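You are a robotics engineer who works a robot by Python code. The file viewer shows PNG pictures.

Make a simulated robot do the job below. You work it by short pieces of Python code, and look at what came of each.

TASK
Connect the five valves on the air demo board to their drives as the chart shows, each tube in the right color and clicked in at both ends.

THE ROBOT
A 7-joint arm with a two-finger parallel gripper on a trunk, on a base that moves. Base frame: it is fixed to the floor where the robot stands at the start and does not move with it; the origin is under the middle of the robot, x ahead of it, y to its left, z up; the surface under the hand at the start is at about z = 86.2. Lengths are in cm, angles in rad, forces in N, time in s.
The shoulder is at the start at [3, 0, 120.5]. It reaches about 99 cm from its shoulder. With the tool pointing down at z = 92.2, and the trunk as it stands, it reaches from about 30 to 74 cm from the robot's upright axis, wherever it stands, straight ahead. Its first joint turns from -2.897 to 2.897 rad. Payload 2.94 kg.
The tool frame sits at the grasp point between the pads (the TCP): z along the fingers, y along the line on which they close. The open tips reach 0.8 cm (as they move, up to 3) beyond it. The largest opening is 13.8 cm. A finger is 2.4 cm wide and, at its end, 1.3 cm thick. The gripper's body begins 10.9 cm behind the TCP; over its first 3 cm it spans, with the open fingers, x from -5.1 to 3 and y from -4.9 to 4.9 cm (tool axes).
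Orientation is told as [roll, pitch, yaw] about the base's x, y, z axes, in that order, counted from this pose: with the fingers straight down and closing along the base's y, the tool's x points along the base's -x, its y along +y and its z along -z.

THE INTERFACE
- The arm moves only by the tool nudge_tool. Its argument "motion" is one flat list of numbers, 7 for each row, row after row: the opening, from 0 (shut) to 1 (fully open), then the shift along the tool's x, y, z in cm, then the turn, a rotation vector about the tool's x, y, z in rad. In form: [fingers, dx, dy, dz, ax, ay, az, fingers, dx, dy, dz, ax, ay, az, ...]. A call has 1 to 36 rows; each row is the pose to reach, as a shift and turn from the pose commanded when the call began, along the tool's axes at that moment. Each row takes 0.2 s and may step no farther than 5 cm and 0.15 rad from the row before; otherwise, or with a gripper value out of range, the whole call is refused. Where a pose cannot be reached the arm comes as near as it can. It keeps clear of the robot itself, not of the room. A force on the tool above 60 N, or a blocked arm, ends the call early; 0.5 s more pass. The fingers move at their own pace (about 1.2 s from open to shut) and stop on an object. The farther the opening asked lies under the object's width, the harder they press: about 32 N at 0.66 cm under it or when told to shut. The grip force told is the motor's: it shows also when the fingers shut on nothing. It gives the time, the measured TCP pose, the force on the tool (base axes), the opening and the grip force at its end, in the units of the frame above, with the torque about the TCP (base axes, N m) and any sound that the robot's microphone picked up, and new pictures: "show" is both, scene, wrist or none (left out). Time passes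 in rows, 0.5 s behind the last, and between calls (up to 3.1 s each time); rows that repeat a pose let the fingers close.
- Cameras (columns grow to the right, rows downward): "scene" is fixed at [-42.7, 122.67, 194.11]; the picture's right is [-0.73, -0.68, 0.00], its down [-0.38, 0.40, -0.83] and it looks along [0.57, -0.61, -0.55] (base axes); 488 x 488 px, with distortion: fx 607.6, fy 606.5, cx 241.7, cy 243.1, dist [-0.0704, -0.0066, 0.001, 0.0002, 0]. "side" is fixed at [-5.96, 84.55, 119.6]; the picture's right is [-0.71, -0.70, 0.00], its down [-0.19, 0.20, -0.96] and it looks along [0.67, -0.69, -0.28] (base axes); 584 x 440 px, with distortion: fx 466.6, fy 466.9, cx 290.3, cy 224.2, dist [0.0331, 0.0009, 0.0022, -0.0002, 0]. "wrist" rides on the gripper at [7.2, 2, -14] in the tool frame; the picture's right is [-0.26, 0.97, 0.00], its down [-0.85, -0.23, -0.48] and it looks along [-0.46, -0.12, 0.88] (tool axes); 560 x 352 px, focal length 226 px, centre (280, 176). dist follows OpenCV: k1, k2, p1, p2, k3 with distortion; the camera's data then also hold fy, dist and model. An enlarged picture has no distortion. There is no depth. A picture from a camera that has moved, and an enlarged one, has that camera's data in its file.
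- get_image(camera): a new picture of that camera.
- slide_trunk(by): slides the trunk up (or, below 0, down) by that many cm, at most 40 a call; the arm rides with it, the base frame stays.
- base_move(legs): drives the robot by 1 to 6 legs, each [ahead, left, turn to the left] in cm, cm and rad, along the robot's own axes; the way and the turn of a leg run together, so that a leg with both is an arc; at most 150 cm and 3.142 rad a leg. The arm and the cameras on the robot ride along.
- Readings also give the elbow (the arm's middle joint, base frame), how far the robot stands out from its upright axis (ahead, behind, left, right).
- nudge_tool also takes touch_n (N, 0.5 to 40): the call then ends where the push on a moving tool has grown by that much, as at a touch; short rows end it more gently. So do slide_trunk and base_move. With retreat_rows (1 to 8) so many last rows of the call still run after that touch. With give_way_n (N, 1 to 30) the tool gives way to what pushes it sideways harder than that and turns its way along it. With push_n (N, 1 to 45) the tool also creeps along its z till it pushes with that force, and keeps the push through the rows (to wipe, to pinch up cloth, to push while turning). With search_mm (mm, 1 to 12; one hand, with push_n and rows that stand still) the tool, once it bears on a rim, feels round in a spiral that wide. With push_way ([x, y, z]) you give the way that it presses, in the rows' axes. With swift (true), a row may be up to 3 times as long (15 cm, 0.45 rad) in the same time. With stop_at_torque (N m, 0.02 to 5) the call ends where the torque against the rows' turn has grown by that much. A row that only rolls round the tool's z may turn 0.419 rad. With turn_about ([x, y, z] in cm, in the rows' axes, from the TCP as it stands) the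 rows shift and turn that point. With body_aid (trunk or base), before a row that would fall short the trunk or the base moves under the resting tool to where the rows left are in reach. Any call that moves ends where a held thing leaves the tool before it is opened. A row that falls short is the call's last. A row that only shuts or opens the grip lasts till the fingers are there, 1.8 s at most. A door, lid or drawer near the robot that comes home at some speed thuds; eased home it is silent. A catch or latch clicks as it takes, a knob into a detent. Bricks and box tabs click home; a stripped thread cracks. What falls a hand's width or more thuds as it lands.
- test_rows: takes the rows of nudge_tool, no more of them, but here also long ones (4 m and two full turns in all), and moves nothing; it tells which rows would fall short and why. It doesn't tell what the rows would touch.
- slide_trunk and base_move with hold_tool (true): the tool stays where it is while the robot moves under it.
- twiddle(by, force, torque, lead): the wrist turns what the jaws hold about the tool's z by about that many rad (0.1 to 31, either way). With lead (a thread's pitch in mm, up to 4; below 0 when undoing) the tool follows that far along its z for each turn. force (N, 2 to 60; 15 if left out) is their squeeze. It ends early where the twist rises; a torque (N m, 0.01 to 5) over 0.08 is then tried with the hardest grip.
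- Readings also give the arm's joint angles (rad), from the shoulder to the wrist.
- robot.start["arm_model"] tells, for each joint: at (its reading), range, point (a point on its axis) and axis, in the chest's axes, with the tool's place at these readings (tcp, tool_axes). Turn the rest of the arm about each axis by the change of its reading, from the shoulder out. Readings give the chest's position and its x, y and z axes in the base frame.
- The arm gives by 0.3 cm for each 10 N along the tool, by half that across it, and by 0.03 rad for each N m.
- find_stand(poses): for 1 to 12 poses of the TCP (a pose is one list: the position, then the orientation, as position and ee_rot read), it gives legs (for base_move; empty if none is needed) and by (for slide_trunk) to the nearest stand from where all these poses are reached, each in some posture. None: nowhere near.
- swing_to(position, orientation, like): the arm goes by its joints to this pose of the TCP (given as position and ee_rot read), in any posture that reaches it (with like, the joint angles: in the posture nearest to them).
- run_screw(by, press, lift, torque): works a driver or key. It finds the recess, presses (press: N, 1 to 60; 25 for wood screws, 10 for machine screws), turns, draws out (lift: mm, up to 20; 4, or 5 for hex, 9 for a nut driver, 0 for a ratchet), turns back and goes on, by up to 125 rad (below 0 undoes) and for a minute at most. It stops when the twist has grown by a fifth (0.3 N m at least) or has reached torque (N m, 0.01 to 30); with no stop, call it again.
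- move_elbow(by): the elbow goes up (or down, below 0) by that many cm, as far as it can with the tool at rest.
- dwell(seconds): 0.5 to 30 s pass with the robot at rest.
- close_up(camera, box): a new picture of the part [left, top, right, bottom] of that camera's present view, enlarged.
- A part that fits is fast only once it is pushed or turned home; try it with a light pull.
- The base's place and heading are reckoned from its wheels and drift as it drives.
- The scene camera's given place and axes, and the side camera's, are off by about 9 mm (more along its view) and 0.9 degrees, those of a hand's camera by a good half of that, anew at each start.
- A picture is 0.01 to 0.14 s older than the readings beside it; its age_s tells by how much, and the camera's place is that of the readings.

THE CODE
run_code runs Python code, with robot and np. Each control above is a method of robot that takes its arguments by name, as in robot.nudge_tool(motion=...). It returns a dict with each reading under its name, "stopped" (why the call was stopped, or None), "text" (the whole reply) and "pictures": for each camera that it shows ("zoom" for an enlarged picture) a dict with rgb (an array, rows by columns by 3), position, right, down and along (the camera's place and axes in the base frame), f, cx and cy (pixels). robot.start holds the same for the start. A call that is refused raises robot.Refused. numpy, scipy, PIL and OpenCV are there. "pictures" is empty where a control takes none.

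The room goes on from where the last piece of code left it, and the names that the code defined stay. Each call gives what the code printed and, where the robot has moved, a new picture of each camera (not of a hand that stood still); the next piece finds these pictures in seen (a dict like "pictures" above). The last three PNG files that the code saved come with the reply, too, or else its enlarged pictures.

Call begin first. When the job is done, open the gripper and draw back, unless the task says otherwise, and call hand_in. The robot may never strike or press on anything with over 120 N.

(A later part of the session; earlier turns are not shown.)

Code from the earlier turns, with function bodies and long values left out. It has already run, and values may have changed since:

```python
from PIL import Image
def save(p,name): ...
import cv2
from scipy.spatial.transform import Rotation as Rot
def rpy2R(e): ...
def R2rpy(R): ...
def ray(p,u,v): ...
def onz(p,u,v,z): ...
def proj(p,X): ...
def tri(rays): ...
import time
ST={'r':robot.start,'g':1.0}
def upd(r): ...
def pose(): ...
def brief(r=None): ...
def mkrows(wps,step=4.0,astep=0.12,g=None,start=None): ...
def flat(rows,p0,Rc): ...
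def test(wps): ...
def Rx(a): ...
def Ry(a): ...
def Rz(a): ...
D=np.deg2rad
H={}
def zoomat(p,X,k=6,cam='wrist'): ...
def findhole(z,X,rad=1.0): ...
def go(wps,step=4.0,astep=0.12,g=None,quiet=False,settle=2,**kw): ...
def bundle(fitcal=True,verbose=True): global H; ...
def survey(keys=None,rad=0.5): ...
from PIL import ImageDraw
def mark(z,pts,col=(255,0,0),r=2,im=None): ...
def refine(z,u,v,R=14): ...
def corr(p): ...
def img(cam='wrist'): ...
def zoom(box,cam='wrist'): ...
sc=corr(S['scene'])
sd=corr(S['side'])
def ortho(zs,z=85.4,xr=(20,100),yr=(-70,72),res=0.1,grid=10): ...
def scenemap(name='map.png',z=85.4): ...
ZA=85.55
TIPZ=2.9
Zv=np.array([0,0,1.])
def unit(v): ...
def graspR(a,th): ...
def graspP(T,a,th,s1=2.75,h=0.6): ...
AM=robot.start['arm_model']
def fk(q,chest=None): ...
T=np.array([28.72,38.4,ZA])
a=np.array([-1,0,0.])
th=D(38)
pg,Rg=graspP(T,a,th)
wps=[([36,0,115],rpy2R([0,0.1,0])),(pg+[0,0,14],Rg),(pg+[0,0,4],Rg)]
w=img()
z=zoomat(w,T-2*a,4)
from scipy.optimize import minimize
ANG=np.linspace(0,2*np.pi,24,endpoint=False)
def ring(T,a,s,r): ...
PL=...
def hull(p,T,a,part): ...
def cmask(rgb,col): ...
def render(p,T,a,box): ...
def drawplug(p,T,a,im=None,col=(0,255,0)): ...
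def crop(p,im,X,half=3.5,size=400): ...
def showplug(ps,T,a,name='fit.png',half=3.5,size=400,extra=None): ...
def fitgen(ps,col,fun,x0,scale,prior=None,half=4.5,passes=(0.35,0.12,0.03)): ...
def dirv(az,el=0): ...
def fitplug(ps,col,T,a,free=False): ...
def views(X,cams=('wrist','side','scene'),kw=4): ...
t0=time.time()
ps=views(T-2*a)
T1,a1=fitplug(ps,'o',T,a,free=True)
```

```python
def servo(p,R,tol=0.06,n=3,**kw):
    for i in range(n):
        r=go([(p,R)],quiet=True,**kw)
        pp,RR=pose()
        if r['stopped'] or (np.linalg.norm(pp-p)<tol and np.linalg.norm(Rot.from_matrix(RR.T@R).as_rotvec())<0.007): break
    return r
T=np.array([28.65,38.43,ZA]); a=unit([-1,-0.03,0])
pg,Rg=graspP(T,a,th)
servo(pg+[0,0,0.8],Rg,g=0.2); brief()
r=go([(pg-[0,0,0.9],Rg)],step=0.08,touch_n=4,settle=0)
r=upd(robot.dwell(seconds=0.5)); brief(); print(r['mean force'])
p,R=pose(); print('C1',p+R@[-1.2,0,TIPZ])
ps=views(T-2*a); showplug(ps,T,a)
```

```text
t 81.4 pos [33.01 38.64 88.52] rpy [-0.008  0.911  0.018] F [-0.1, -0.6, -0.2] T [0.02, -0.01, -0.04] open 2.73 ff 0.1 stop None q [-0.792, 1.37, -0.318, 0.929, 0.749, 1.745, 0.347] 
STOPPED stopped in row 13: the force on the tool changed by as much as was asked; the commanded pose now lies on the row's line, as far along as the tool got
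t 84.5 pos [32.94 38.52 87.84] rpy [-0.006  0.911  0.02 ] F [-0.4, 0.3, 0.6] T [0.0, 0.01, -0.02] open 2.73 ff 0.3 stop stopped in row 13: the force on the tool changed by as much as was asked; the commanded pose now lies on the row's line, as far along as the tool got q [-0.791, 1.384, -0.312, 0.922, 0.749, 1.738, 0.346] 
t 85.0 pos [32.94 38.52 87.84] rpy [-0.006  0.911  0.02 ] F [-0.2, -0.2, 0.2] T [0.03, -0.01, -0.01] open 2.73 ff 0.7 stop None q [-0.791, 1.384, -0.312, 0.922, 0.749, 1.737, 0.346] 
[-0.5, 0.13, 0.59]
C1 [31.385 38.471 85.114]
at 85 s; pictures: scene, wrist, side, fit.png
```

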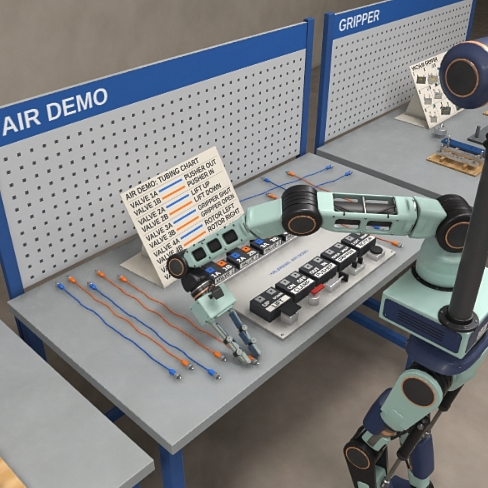

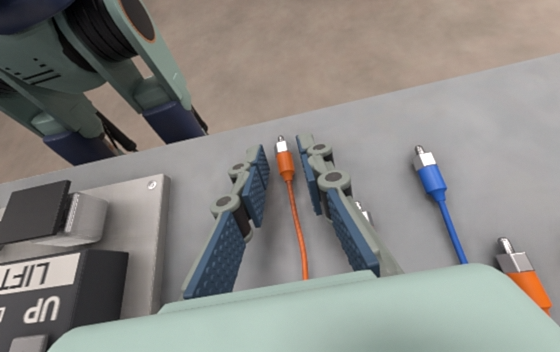

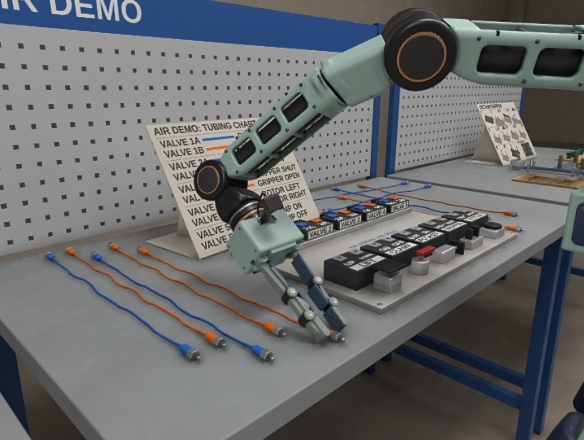

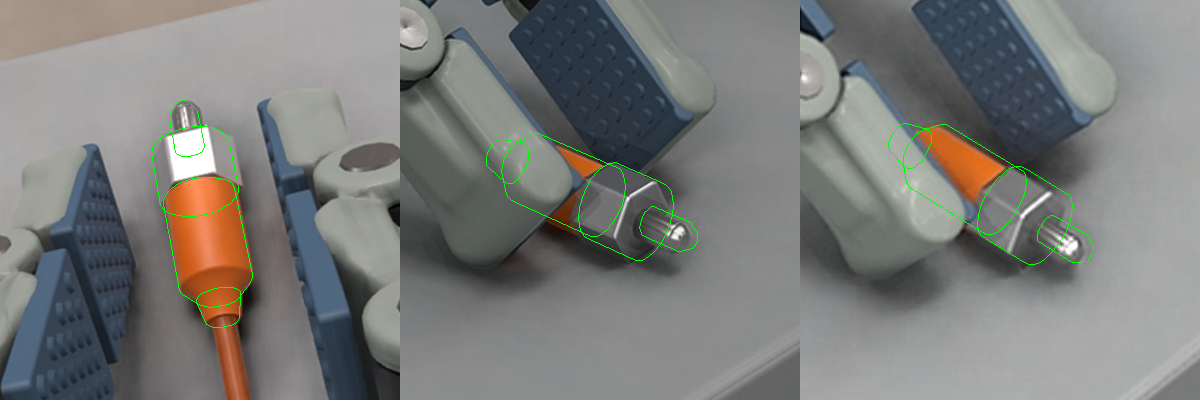

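```python
def grip(g,n=3,**kw):
    ST['g']=g
    r=upd(robot.nudge_tool(motion=[g,0,0,0,0,0,0]*n,**kw)); brief(r); return r
r=grip(0.0,4); print(r['text'])
p,R=pose(); Tt=R.T@(T-p); at=R.T@a; print('in hand',Tt,at)
go([(p+[0,0,4],R)],step=1.0)
p,R=pose(); T2,a2=p+R@Tt,R@at
ps=views(T2-2*a2); showplug(ps,T2,a2)
```

```text
t 86.3 pos [33.05 38.55 87.78] rpy [0.002 0.904 0.026] F [0.0, 0.4, 0.9] T [-0.01, 0.0, -0.02] open 1.29 ff 31.4 stop None q [-0.792, 1.375, -0.314, 0.935, 0.749, 1.726, 0.337] 
clock: 86.3
position: [33.05, 38.55, 87.78]
ee_rot: [0.002, 0.904, 0.026]
contact_force: [0.0, 0.4, 0.9]
mean force: [-0.14, -0.02, 0.04]
wrist_torque: [-0.01, 0.0, -0.02]
opening: 1.29
finger_force: 31.4
joint angles: [-0.792, 1.375, -0.314, 0.935, 0.749, 1.726, 0.337]
elbow: [29.11, 24.71, 124.63]
joints allow a turn about the tool's z of: [2.793, -4.014]
trunk travel left (down, up): [-42.7, 2.7]
robot x, y, heading: [-0.32, 0.17, -0.0]
stands out: [59.9, 28.3, 43.6, 28.3]
chest position: [0.09, 0.02, 120.62]
chest axes: [[1.0, 0.0, 0.0], [0.0, 1.0, 0.0], [0.0, 0.0, 1.0]]
in hand [ 0.97  -0.015  4.838] [ 0.618 -0.006  0.786]
t 87.8 pos [33.   38.41 91.77] rpy [-0.006  0.91   0.03 ] F [-0.7, 0.1, -0.8] T [0.03, 0.0, 0.02] open 1.29 ff 32.3 stop None q [-0.798, 1.295, -0.312, 0.981, 0.728, 1.765, 0.351]
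at 88 s; pictures: scene, wrist, side, fit.png
```

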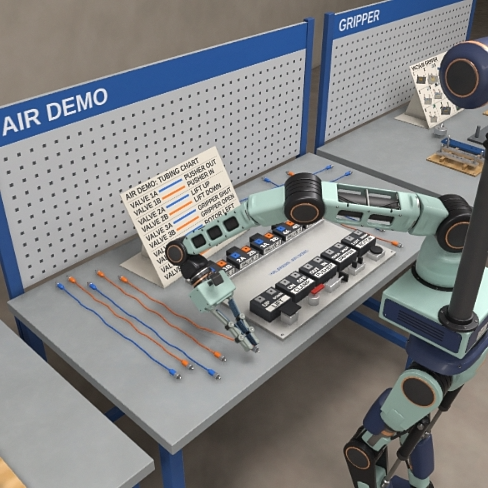

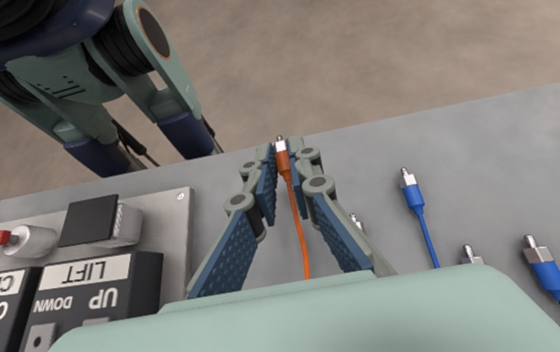

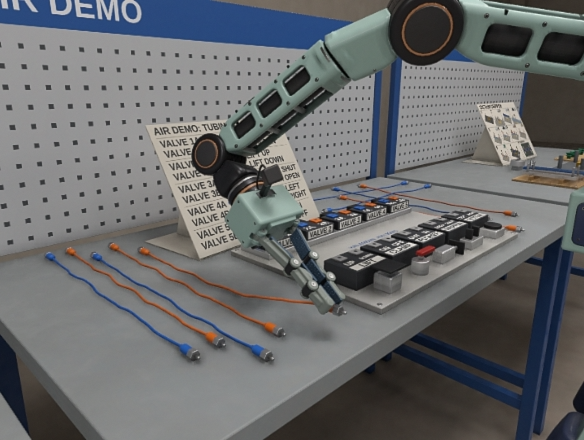

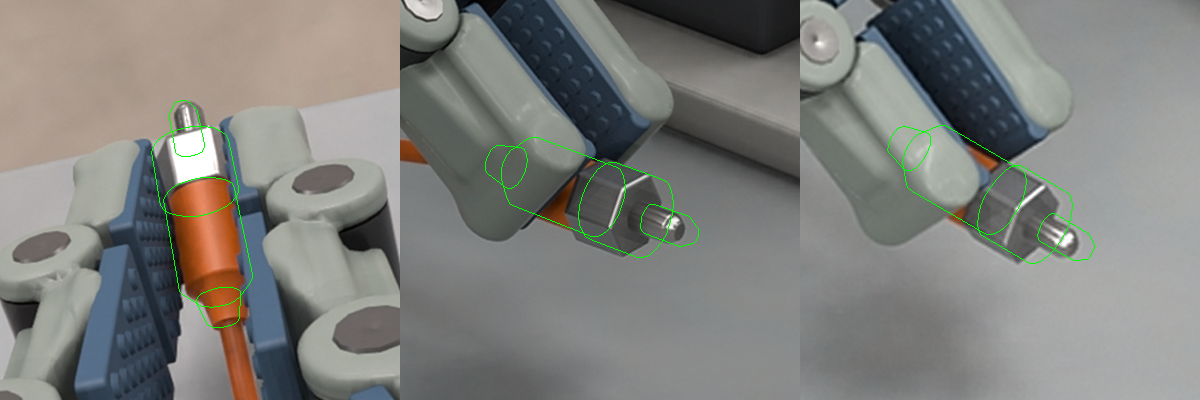

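```python
HELD=dict(T=Tt.copy(),a=unit([at[0],0,at[2]]))
def insR(lean,at=None):
    at=unit(HELD['a'] if at is None else at)
    h=-dirv(lean)
    # tool-frame triad: at, e (perp part of tool z), n
    e=unit(np.array([0,0,1.])-at*at[2]); A=np.stack([at,e,np.cross(at,e)],1)
    B=np.stack([-Zv,h,np.cross(-Zv,h)],1)
    return B@A.T
def insP(X,lean):
    R=insR(lean); return np.array(X,float)-R@HELD['T'],R
for n in ['UP','DOWN','OFF','IN','SHUT','RIGHT','1A','2B','5B']:
    for lean in (180,135,-135,90,-90):
        pi,Ri=insP(H[n]-[0,0,1],D(lean))
        p0,Rc=pose()
        rows=[(0,np.array([40,30,102.]),rpy2R([0,0,0])),(0,pi+[0,0,8],Ri),(0,pi,Ri)]
        r=robot.test_rows(motion=flat(rows,p0,Rc)); print(n,lean,r['text'][:200])
```

```text
UP 180 every row is in reach
UP 135 every row is in reach
UP -135 every row is in reach
UP 90 every row is in reach
UP -90 every row is in reach
DOWN 180 every row is in reach
DOWN 135 every row is in reach
DOWN -135 would fall short: row 2, 3 (row 2: joint 4 at its end (1 is at the shoulder); short by 0.7 cm and 0.052 rad; the last pose is in reach with the trunk moved by -15.0 cm; with body_aid the robot looks f
DOWN 90 every row is in reach
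DOWN -90 every row is in reach
OFF 180 would fall short: row 2, 3 (row 2: joint 4 at its end (1 is at the shoulder); short by 4.9 cm and 0.157 rad; the last pose is in reach with the trunk moved by -25.0 cm; with body_aid the robot looks f
OFF 135 every row is in reach
OFF -135 would fall short: row 2, 3 (row 2: joint 4 at its end (1 is at the shoulder); short by 4.1 cm and 0.192 rad; the last pose is in reach with the trunk moved by -15.0 cm; with body_aid the robot looks f
OFF 90 every row is in reach
OFF -90 every row is in reach
IN 180 would fall short: row 2, 3 (row 2: joint 4 at its end (1 is at the shoulder); short by 11.0 cm and 0.227 rad; the last pose is in reach with the trunk moved by -25.0 cm; with body_aid the robot looks 
IN 135 every row is in reach
IN -135 every row is in reach
IN 90 every row is in reach
IN -90 every row is in reach
SHUT 180 would fall short: row 2, 3 (row 2: joint 4 at its end (1 is at the shoulder); short by 16.9 cm and 0.262 rad; the last pose is in reach with the trunk moved by -20.0 cm; with body_aid the robot looks 
SHUT 135 would fall short: row 2, 3 (row 2: joint 4 at its end (1 is at the shoulder); short by 6.6 cm and 0.175 rad; the last pose is in reach with the trunk moved by -20.0 cm; with body_aid the robot looks f
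SHUT -135 every row is in reach
SHUT 90 every row is in reach
SHUT -90 every row is in reach
RIGHT 180 would fall short: row 2 (row 2: joint 4 at its end (1 is at the shoulder); short by 22.1 cm and 0.279 rad; another posture of the arm reaches the last pose; with body_aid the robot looks for a place f
RIGHT 135 would fall short: row 2 (row 2: joint 4 at its end (1 is at the shoulder); short by 7.1 cm and 0.14 rad; another posture of the arm reaches the last pose; with body_aid the robot looks for a place fro
RIGHT -135 every row is in reach
RIGHT 90 every row is in reach
RIGHT -90 every row is in reach
1A 180 every row is in reach
1A 135 every row is in reach
1A -135 every row is in reach
1A 90 would fall short: row 2, 3 (row 2: the arm is stretched; short by 0.5 cm and 0.035 rad; no clear posture reaches the last pose from here; it does with the base 10.0 cm ahead and 0.0 to the left; it do
1A -90 every row is in reach
2B 180 every row is in reach
2B 135 every row is in reach
2B -135 every row is in reach
2B 90 every row is in reach
2B -90 every row is in reach
5B 180 every row is in reach
5B 135 every row is in reach
5B -135 every row is in reach
5B 90 every row is in reach
5B -90 would fall short: row 2, 3 (row 2: the arm is stretched; short by 0.8 cm and 0.017 rad; no clear posture reaches the last pose from here; it does with the base 10.0 cm ahead and 0.0 to the left; it do
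at 88 s; pictures: scene, wrist, side
```

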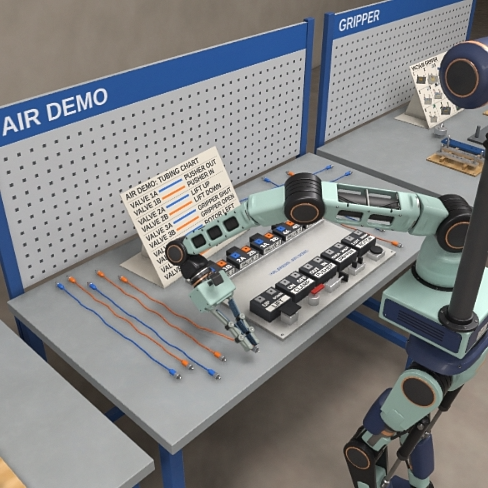

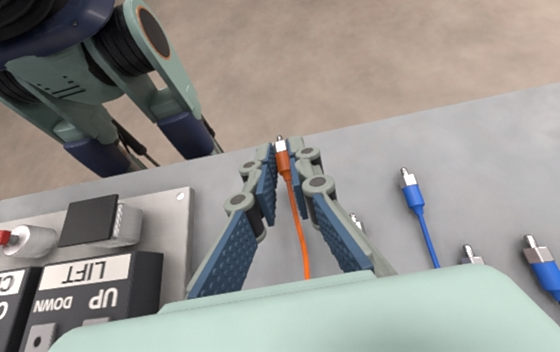

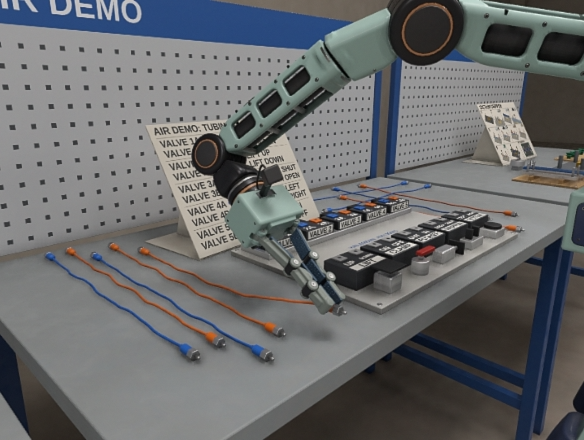

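```python
def held():
    p,R=pose(); return p+R@HELD['T'],R@HELD['a']
def tippath(wps,step=3.0,astep=0.1):
    # waypoints are (tip position, R); interpolate the tip, not the TCP
    X0=held()[0]; R_=pose()[1]; out=[]
    for X,R in wps:
        X=np.array(X,float); rv=Rot.from_matrix(R_.T@R).as_rotvec()
        n=max(1,int(np.ceil(np.linalg.norm(X-X0)/step)),int(np.ceil(np.linalg.norm(rv)/astep)))
        for i in range(1,n+1):
            Ri=R_@Rot.from_rotvec(rv*i/n).as_matrix(); out.append((X0+(X-X0)*i/n-Ri@HELD['T'],Ri))
        X0,R_=X,R
    return out
go(tippath([([32,37,95],pose()[1]),([40,34,95],insR(D(180)))]))
T2,a2=held(); ps=views(T2-2*a2); showplug(ps,T2,a2)
save(zoomat(sd,T2+[8,0,0],2.5,'side'),'a.png')
```

```text
t 92.6 pos [37.65 34.12 99.4 ] rpy [ 0.003 -0.667 -0.005] F [-1.1, 0.9, 0.0] T [0.03, 0.01, 0.0] open 1.29 ff 32.2 stop None q [-1.881, 0.747, -0.946, 2.196, -0.162, 0.159, 1.337]
at 93 s; pictures: scene, wrist, side, fit.png, a.png
```

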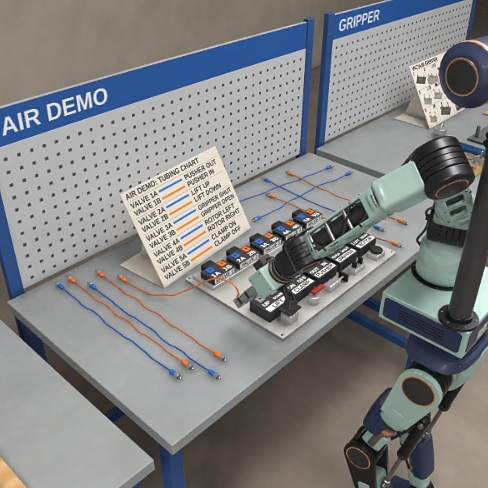

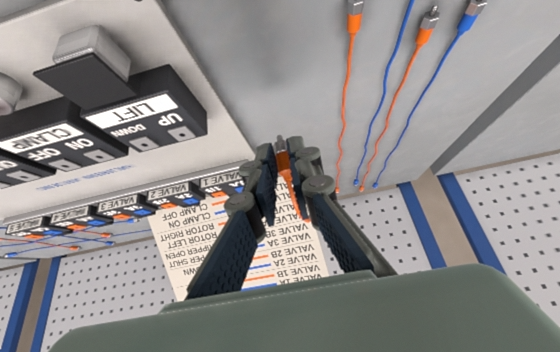

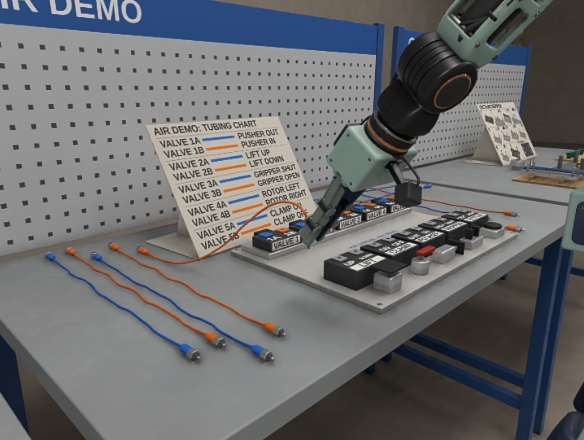

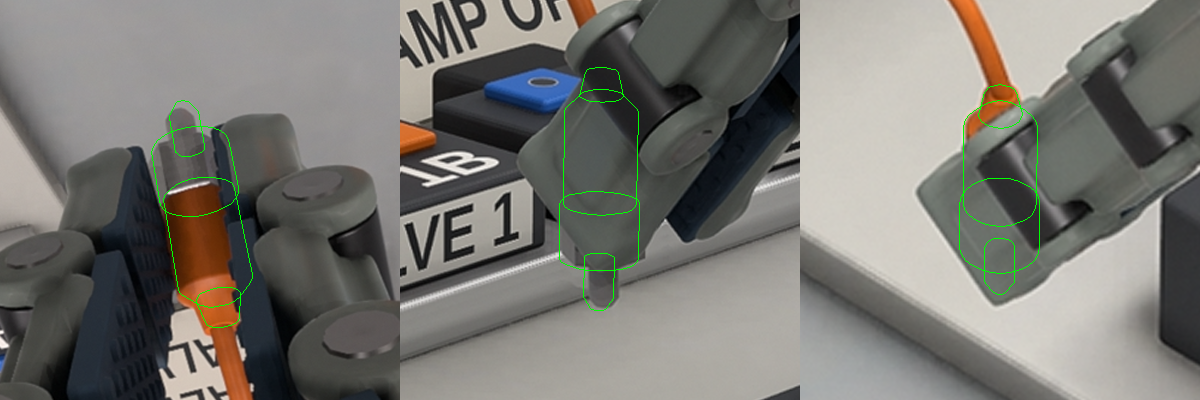

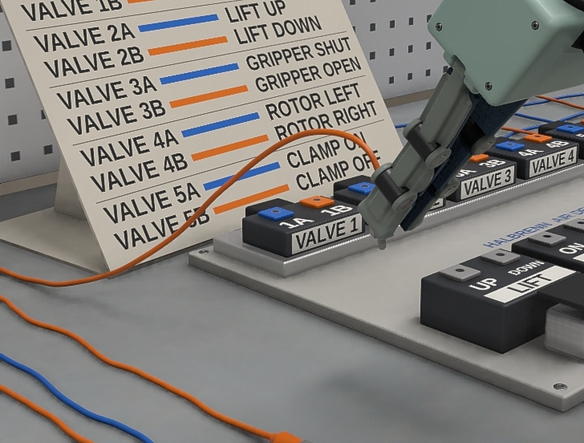

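```python
Rv=rpy2R([0,0.1,0])
wp=tippath([([32,39,95],Rv),([22,39,94],Rv),([34,30,96],rpy2R([0,-0.3,0])),(H['DOWN']+[0,0,4],insR(D(180)))])
test([wp[i] for i in range(0,len(wp),3)])
go(wp)
pi,Ri=insP(H['DOWN']+[0,0,1.0],D(180)); servo(pi,Ri); brief()
T2,a2=held(); print(T2,a2); ps=views(T2,kw=6); showplug(ps,T2,a2,extra=[H['DOWN']])
zs=scenemap()
```

```text
every row is in reach
t 98.0 pos [40.   18.35 98.49] rpy [ 0.004 -0.667 -0.007] F [-0.3, -0.5, -0.4] T [0.0, -0.01, 0.03] open 1.29 ff 32.1 stop None q [-1.728, 0.693, -1.08, 2.55, -0.346, -0.262, 1.269] 
t 100.1 pos [39.98 18.52 95.51] rpy [-0.004 -0.661 -0.003] F [-0.7, -0.4, -0.2] T [0.03, 0.02, 0.06] open 1.29 ff 32.1 stop None q [-1.665, 0.791, -0.988, 2.534, -0.3, -0.33, 1.293] 
[42.184 18.479 91.096] [-0.006 -0.003 -1.   ]
at 100 s; pictures: scene, wrist, side, fit.png, map.png
```

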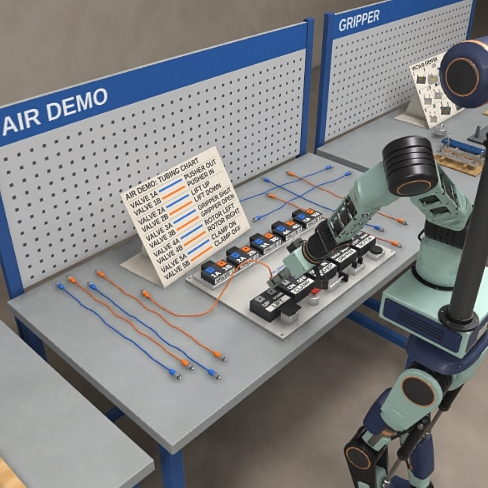

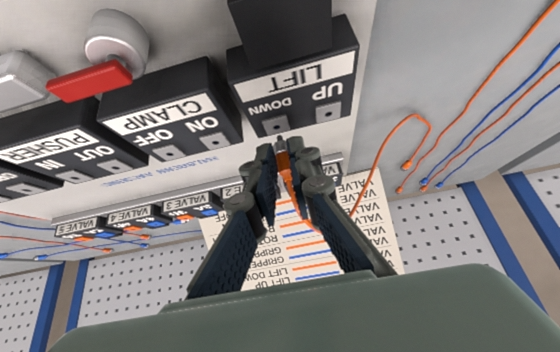

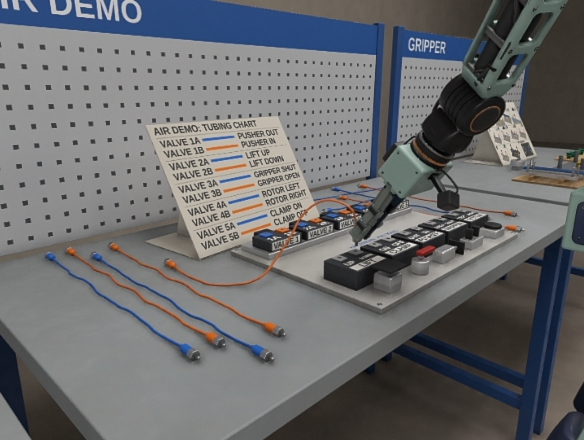

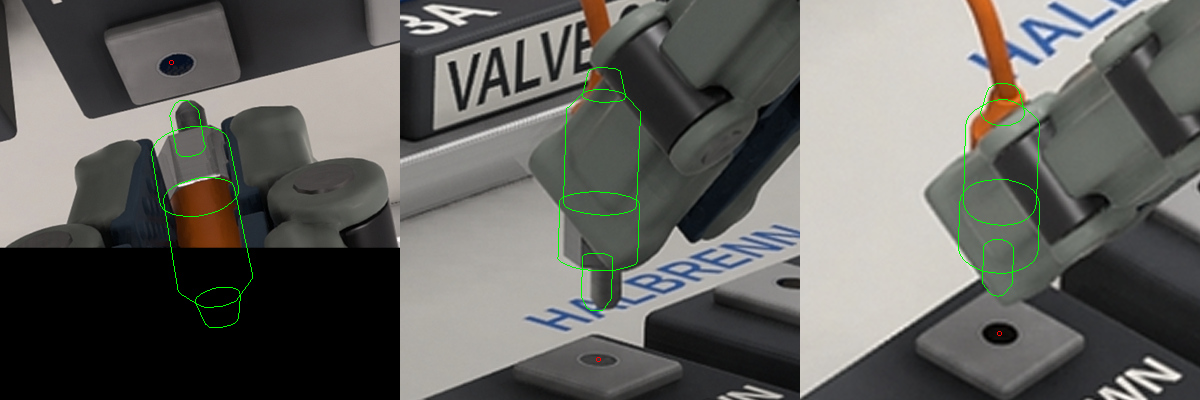

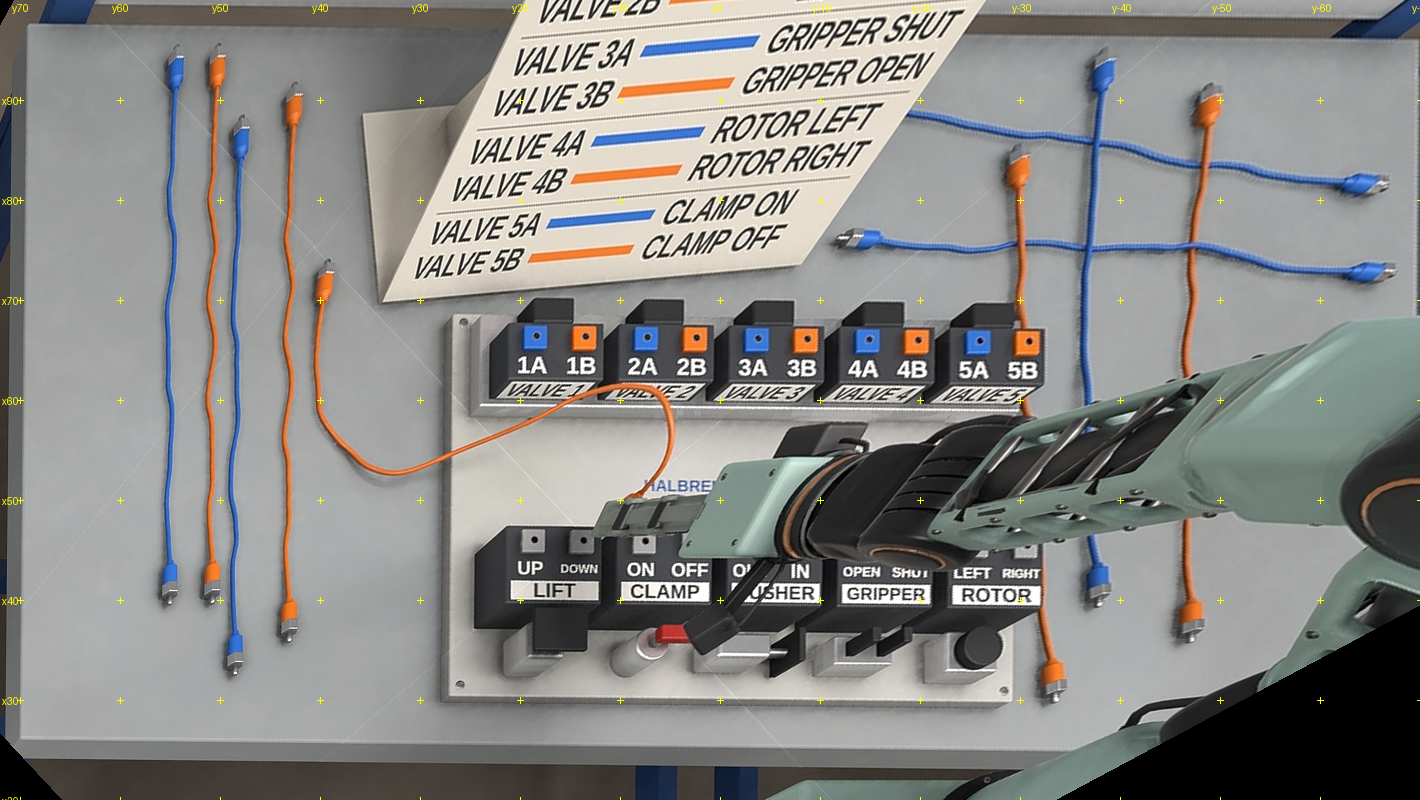

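```python
p,R=pose(); HELD['T']=HELD['T']+R.T@np.array([-0.15,0,0]); print(HELD)
pi,Ri=insP(H['DOWN']+[0,0,0.4],D(180)); servo(pi,Ri); brief(); print(held()[0]-H['DOWN'])
p,R=pose()
r=go([(p-[0,0,1.6],R)],step=0.1,touch_n=5,settle=0); print(r['text']); print(held()[0]-H['DOWN'])
T2,a2=held(); ps=views(T2-a2,kw=6); showplug(ps,T2,a2,extra=[H['DOWN']])
```

```text
{'T': array([ 1.088, -0.016,  4.746]), 'a': array([0.618, 0.   , 0.786])}
t 102.2 pos [39.91 18.34 94.97] rpy [ 0.003 -0.666  0.002] F [0.4, -0.4, -0.2] T [-0.03, 0.0, 0.0] open 1.29 ff 31.7 stop None q [-1.655, 0.817, -0.977, 2.541, -0.288, -0.372, 1.29] 
[-0.148 -0.075  0.431]
STOPPED stopped in row 11: the force on the tool changed by as much as was asked; the commanded pose now lies on the row's line, as far along as the tool got
t 104.9 pos [40.02 18.32 94.22] rpy [ 0.001 -0.668  0.002] F [0.0, 0.4, -2.2] T [-0.01, 0.06, -0.01] open 1.29 ff 32.2 stop stopped in row 11: the force on the tool changed by as much as was asked; the commanded pose now lies on the row's line, as far along as the tool got q [-1.639, 0.85, -0.953, 2.536, -0.269, -0.394, 1.295] 
clock: 104.9
position: [40.02, 18.32, 94.22]
ee_rot: [0.001, -0.668, 0.002]
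contact_force: [0.0, 0.4, -2.2]
wrist_torque: [-0.01, 0.06, -0.01]
opening: 1.29
finger_force: 32.2
joint angles: [-1.639, 0.85, -0.953, 2.536, -0.269, -0.394, 1.295]
elbow: [4.01, 28.27, 143.01]
joints allow a turn about the tool's z of: [4.363, -1.571]
trunk travel left (down, up): [-42.8, 2.6]
robot x, y, heading: [-0.32, 0.17, -0.0]
stands out: [42.7, 28.3, 35.9, 28.3]
chest position: [0.06, -0.08, 120.7]
chest axes: [[1.0, 0.0, -0.0002], [0.0, 1.0, -0.0001], [0.0002, 0.0001, 1.0]]
stopped in row 11: the force on the tool changed by as much as was asked; the commanded pose now lies on the row's line, as far along as the tool got
[-0.029 -0.104 -0.314]
at 105 s; pictures: scene, wrist, side, fit.png
```

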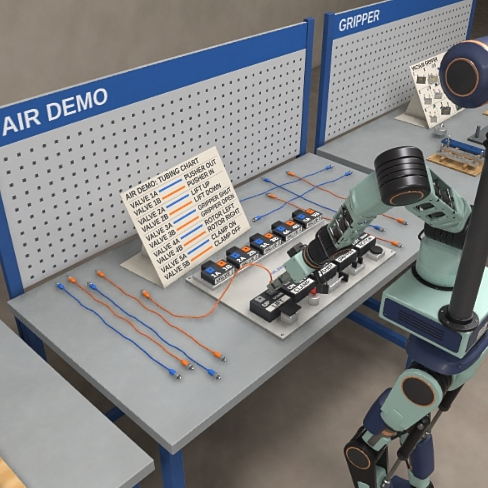

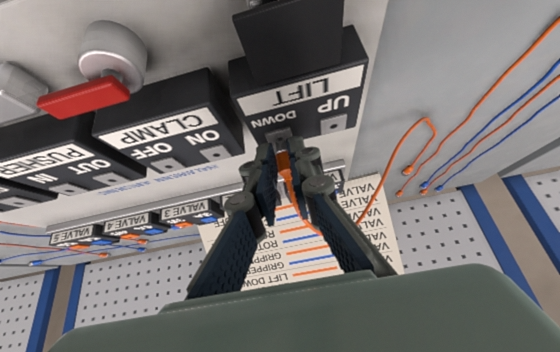

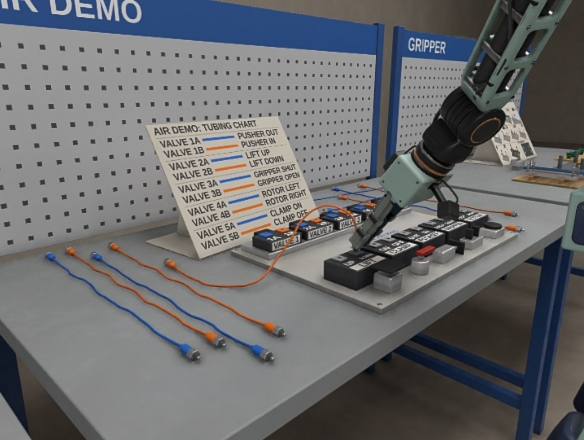

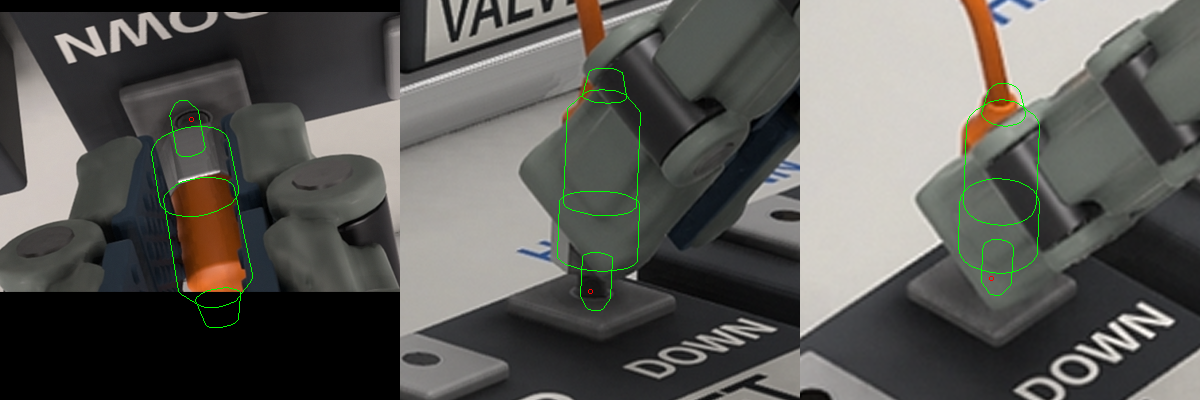

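```python
def push(F,n=6,**kw):
    p,R=pose()
    r=upd(robot.nudge_tool(motion=[0,0,0,0,0,0,0]*n,push_n=F,push_way=list(map(float,R.T@(-Zv))),**kw))
    extra=[l for l in r['text'].split('\n') if not l.startswith(('clock','position','ee_rot','contact','wrist_t','opening','finger_f','joint','elbow','trunk','robot x','stands','chest'))]
    brief(r); print(extra); return r
r=push(10); print(held()[0]-H['DOWN'], r.keys())
T2,a2=held(); ps=views(T2-a2,kw=6); showplug(ps,T2,a2,extra=[H['DOWN']])
```

```text
t 106.4 pos [39.99 18.27 94.  ] rpy [-0.002 -0.675  0.001] F [1.4, -0.3, 8.2] T [-0.01, -0.18, 0.03] open 1.29 ff 32.3 stop None q [-1.642, 0.864, -0.949, 2.534, -0.253, -0.398, 1.295] 
['mean force: [-0.07, -0.3, 7.56]']
[-0.028 -0.17  -0.52 ] dict_keys(['stopped', 'text', 'clock', 'position', 'ee_rot', 'contact_force', 'mean force', 'wrist_torque', 'opening', 'finger_force', 'joint angles', 'elbow', "joints allow a turn about the tool's z of", 'trunk travel left (down, up)', 'robot x, y, heading', 'stands out', 'chest position', 'chest axes', 'pictures'])
at 107 s; pictures: scene, wrist, side, fit.png
```

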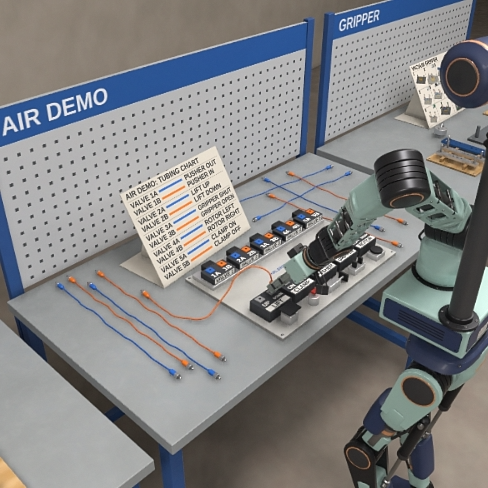

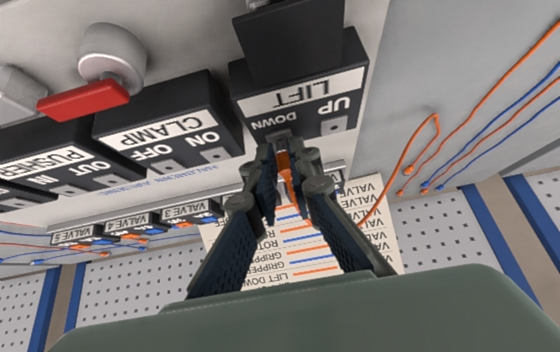

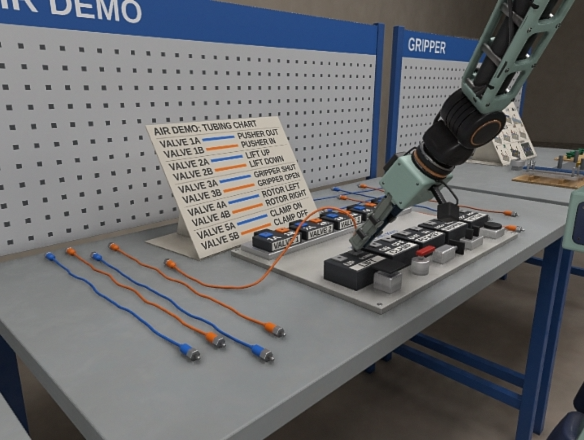

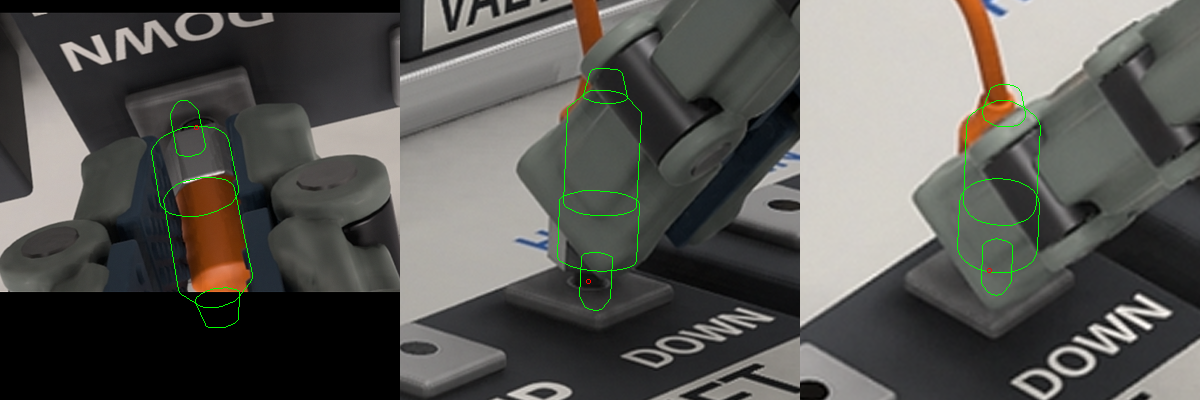

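```python
for F in (15,20):
    r=push(F,8); print(held()[0]-H['DOWN'])
    if 'click' in r['text']: break
T2,a2=held(); ps=views(T2-a2,kw=6); showplug(ps,T2,a2,extra=[H['DOWN']])
```

```text
t 108.3 pos [40.06 18.3  93.44] rpy [ 0.002 -0.675 -0.001] F [-0.6, 0.7, 13.0] T [-0.01, -0.17, 0.0] open 1.29 ff 31.7 stop None q [-1.634, 0.881, -0.937, 2.531, -0.243, -0.414, 1.299] 
['mean force: [-0.8, -0.31, 10.26]', 'heard: snap']
[ 0.042 -0.126 -1.08 ]
t 110.1 pos [40.07 18.29 93.41] rpy [ 0.005 -0.683 -0.006] F [-1.0, -0.6, 17.5] T [0.01, -0.4, -0.01] open 1.29 ff 32.1 stop None q [-1.639, 0.89, -0.937, 2.532, -0.23, -0.421, 1.299] 
['mean force: [-0.81, -0.18, 18.76]']
[ 0.087 -0.132 -1.093]
at 110 s; pictures: scene, wrist, side, fit.png
```

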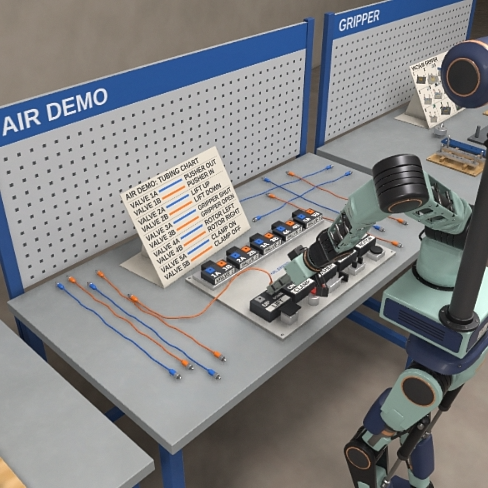

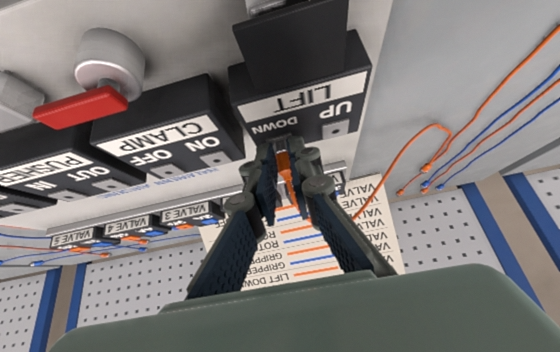

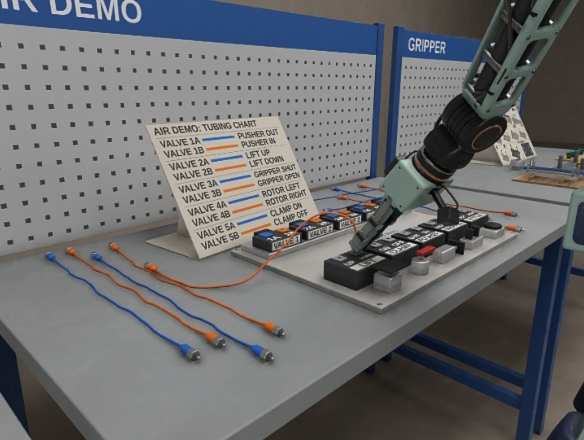

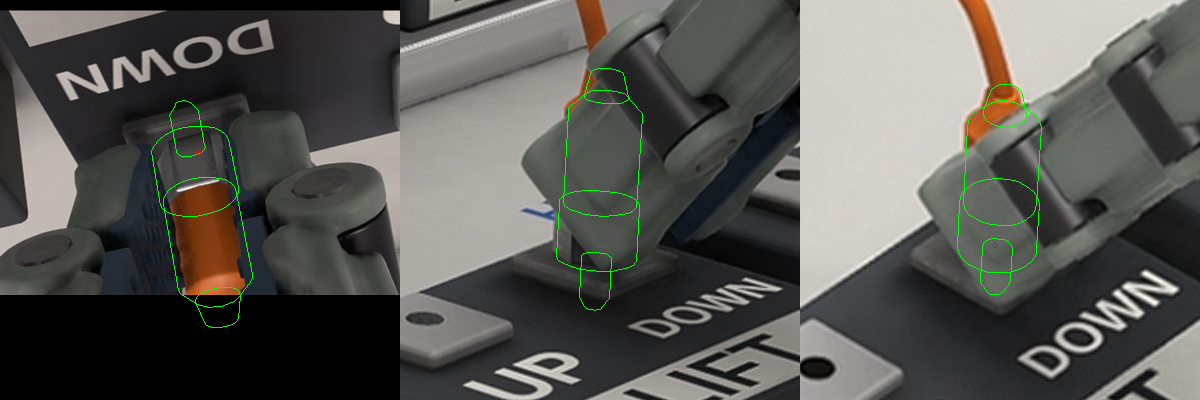

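```python
def extra(r): return [l for l in r['text'].split('\n') if not l.startswith(('clock','position','ee_rot','contact','wrist_t','opening','finger_f','joint','elbow','trunk','robot x','stands','chest'))]
def push(F,n=6,way=-Zv,**kw):
    p,R=pose()
    r=upd(robot.nudge_tool(motion=[0,0,0,0,0,0,0]*n,push_n=F,push_way=list(map(float,R.T@way)),**kw))
    print('push',F,'tip',held()[0],'F',r['contact_force'],'open',r['opening'],extra(r)); return r
push(2,5)
push(4,5,way=Zv)
push(2,4)
grip(0.19,3)
p,R=pose()
go([(p-R[:,2]*3,R),(p-R[:,2]*5+[0,0,4],R)],step=1.0)
X=H['DOWN']-[0,0,0.93]; ps=views(X+[0,0,2],kw=6); showplug(ps,X,-Zv)
```

```text
push 2 tip [42.209 18.288 89.046] F [1.8, -0.3, 2.0] open 1.29 ['mean force: [0.65, 0.14, 5.24]']
push 4 tip [42.178 18.268 89.052] F [2.8, -0.5, -4.3] open 1.29 ['mean force: [2.45, 0.24, -3.69]']
push 2 tip [42.175 18.283 89.05 ] F [-0.2, 0.2, 2.6] open 1.29 ['mean force: [1.17, 0.16, 2.09]']
t 114.6 pos [40.01 18.27 93.46] rpy [-0.001 -0.668  0.002] F [0.7, 0.0, -0.6] T [0.0, 0.02, -0.01] open 2.66 ff 0.0 stop None q [-1.625, 0.871, -0.932, 2.529, -0.246, -0.405, 1.288] 
t 115.7 pos [38.68 18.47 95.08] rpy [-0.001 -0.668  0.002] F [-0.9, 0.8, 0.6] T [0.02, 0.0, -0.01] open 2.66 ff 0.0 stop None q [-1.696, 0.808, -0.977, 2.564, -0.239, -0.358, 1.269]
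at 116 s; pictures: scene, wrist, side, fit.png
```

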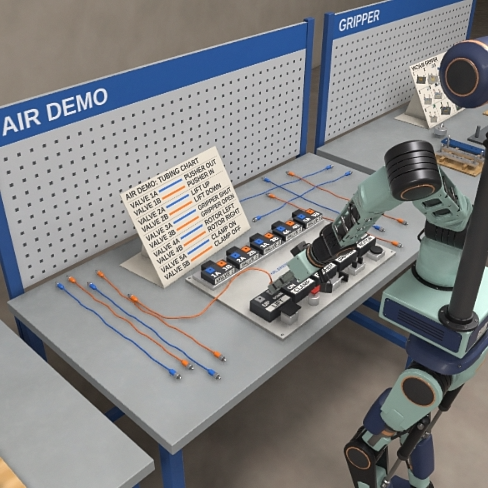

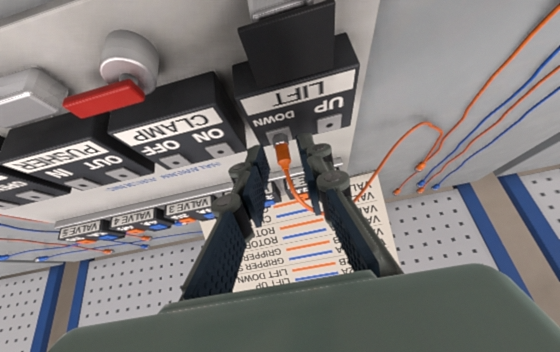

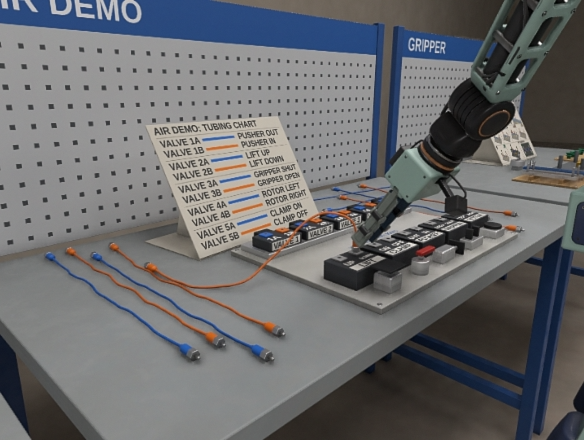

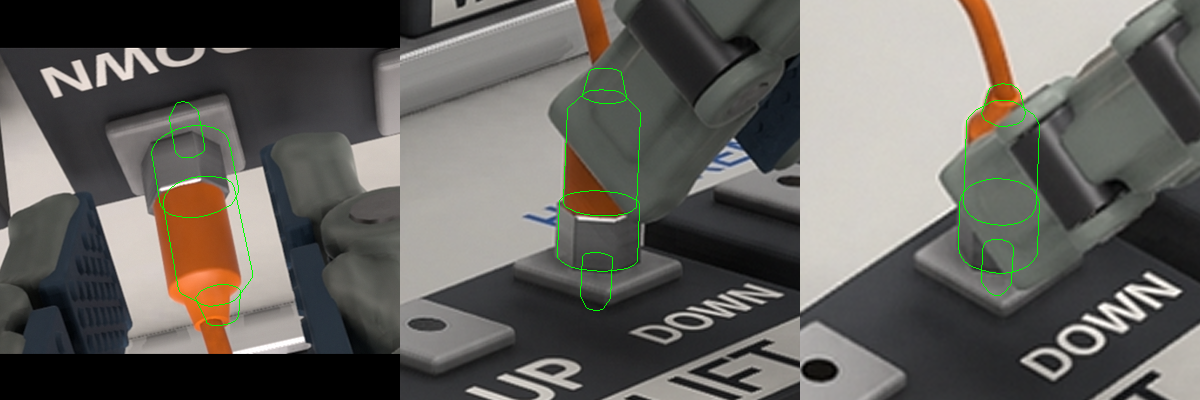

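```python
def go(wps,step=4.0,astep=0.12,g=None,quiet=False,settle=2,**kw):
    if g is not None: ST['g']=g
    rows=mkrows(wps,step,astep)
    rows+= [rows[-1]]*settle
    goal=rows[-1]
    p0,Rc=pose()
    while rows:
        k=0
        while k<min(36,len(rows)) and np.linalg.norm(Rot.from_matrix(Rc.T@rows[k][2]).as_rotvec())<2.6: k+=1
        ch,rows=rows[:k],rows[k:]
        r=upd(robot.nudge_tool(motion=flat(ch,p0,Rc),**kw))
        ST['g']=ch[-1][0]; p0,Rc=ch[-1][1],ch[-1][2]
        ex=[e for e in extra(r) if not e.startswith('mean force') and 'changed by as much' not in e]
        if ex: print('NOTE',ex)
        if r['stopped']: break
        if np.linalg.norm(pose()[0]-p0)>2.0: print('SHORT',pose()[0],p0); r['stopped']='short'; break
    if not quiet: brief(r)
    return r
def brief(r=None):
    r=r or ST['r']
    print('t',r.get('clock'),'pos',np.array(r['position']),'rpy',np.array(r['ee_rot']),'F',r['contact_force'],'open',r['opening'],'ff',r['finger_force'],'stop',(r['stopped'] or '')[:50],'q',np.round(r['joint angles'],2))
p,R=pose()
go([([38.5,18.4,99],rpy2R([0,-0.45,0])),([38.5,18.4,106],rpy2R([0,-0.1,0]))],step=2)
go([([58,36,106],rpy2R([0,0,0.6]))])
zs=[zoomat(sc,X,5,'scene') for X in ([70,42,85],[52,35,85])]
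ortho(zs,85.5,(40,85),(15,60),0.06,5).save('a.png')
save(zoomat(img(),[72,42,85.5],4),'b.png')
```

```text
t 117.3 pos [ 38.56  18.46 106.08] rpy [-0.007 -0.097 -0.003] F [0.0, 0.9, 0.5] open 2.66 ff 0.0 stop  q [-0.68  0.21 -0.18  2.15 -0.02  0.71  0.52]
t 119.3 pos [ 58.08  35.93 105.97] rpy [0.004 0.002 0.603] F [-0.5, 0.3, -0.4] open 2.66 ff 0.1 stop  q [-0.59  0.94 -0.02  0.9   0.02  1.31 -0.04]
at 119 s; pictures: scene, wrist, side, a.png, b.png
```

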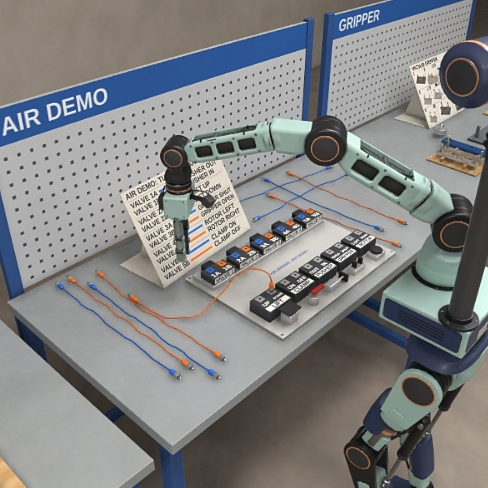

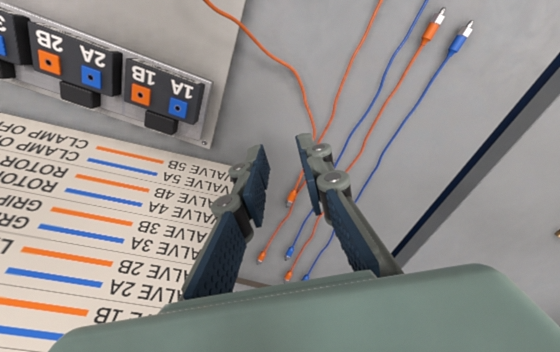

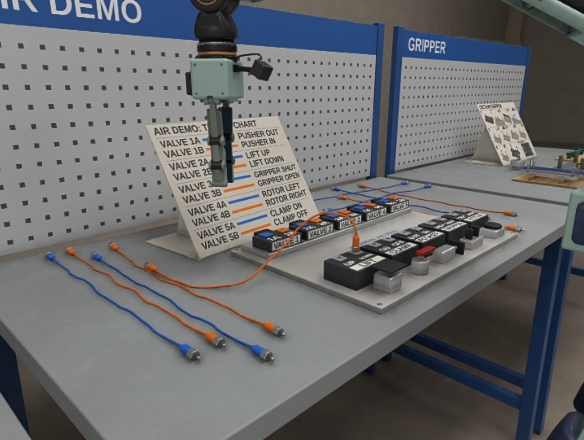

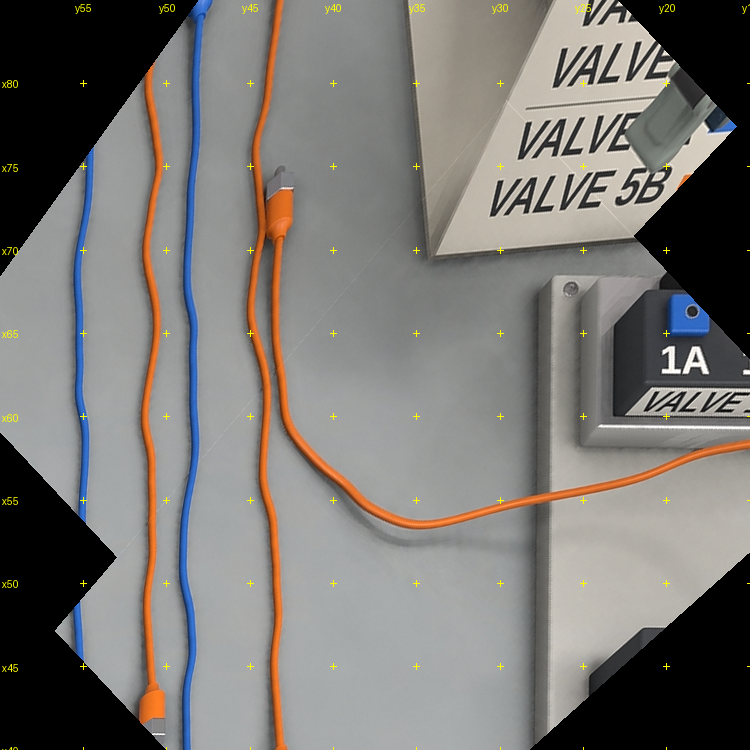

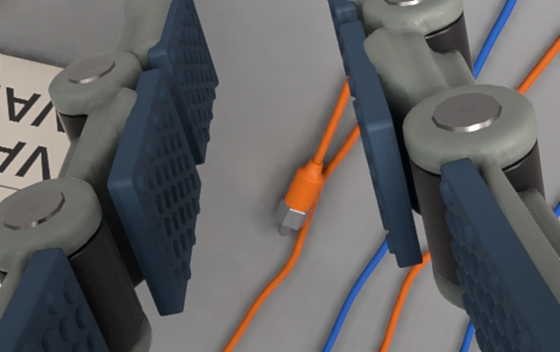

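```python
ps=views(np.array([72,43.2,ZA]),cams=('side','scene'))
T,a=fitplug(ps,'o',np.array([75,43.1,85.5]),np.array([1.,0,0]))
pg,Rg=graspP(T,a,th); print(pg,R2rpy(Rg))
wps=[([55,38,106],rpy2R([0,0.1,1.9])),([60,42,102],rpy2R([0,0.5,2.8])),(pg+[-2,0,8],Rg),(pg+[0,0,3.5],Rg)]
test(wps+[(pg,Rg)])
```

```text
plug [74.685 44.016 85.5  ] [0.984 0.176 0.   ] q [0.93 0.96]
[70.456 43.258 87.631] [ 0.     0.908 -2.964]
every row is in reach
at 119 s; pictures: scene, wrist, side, 485_zoom.png, 486_zoom.png
```

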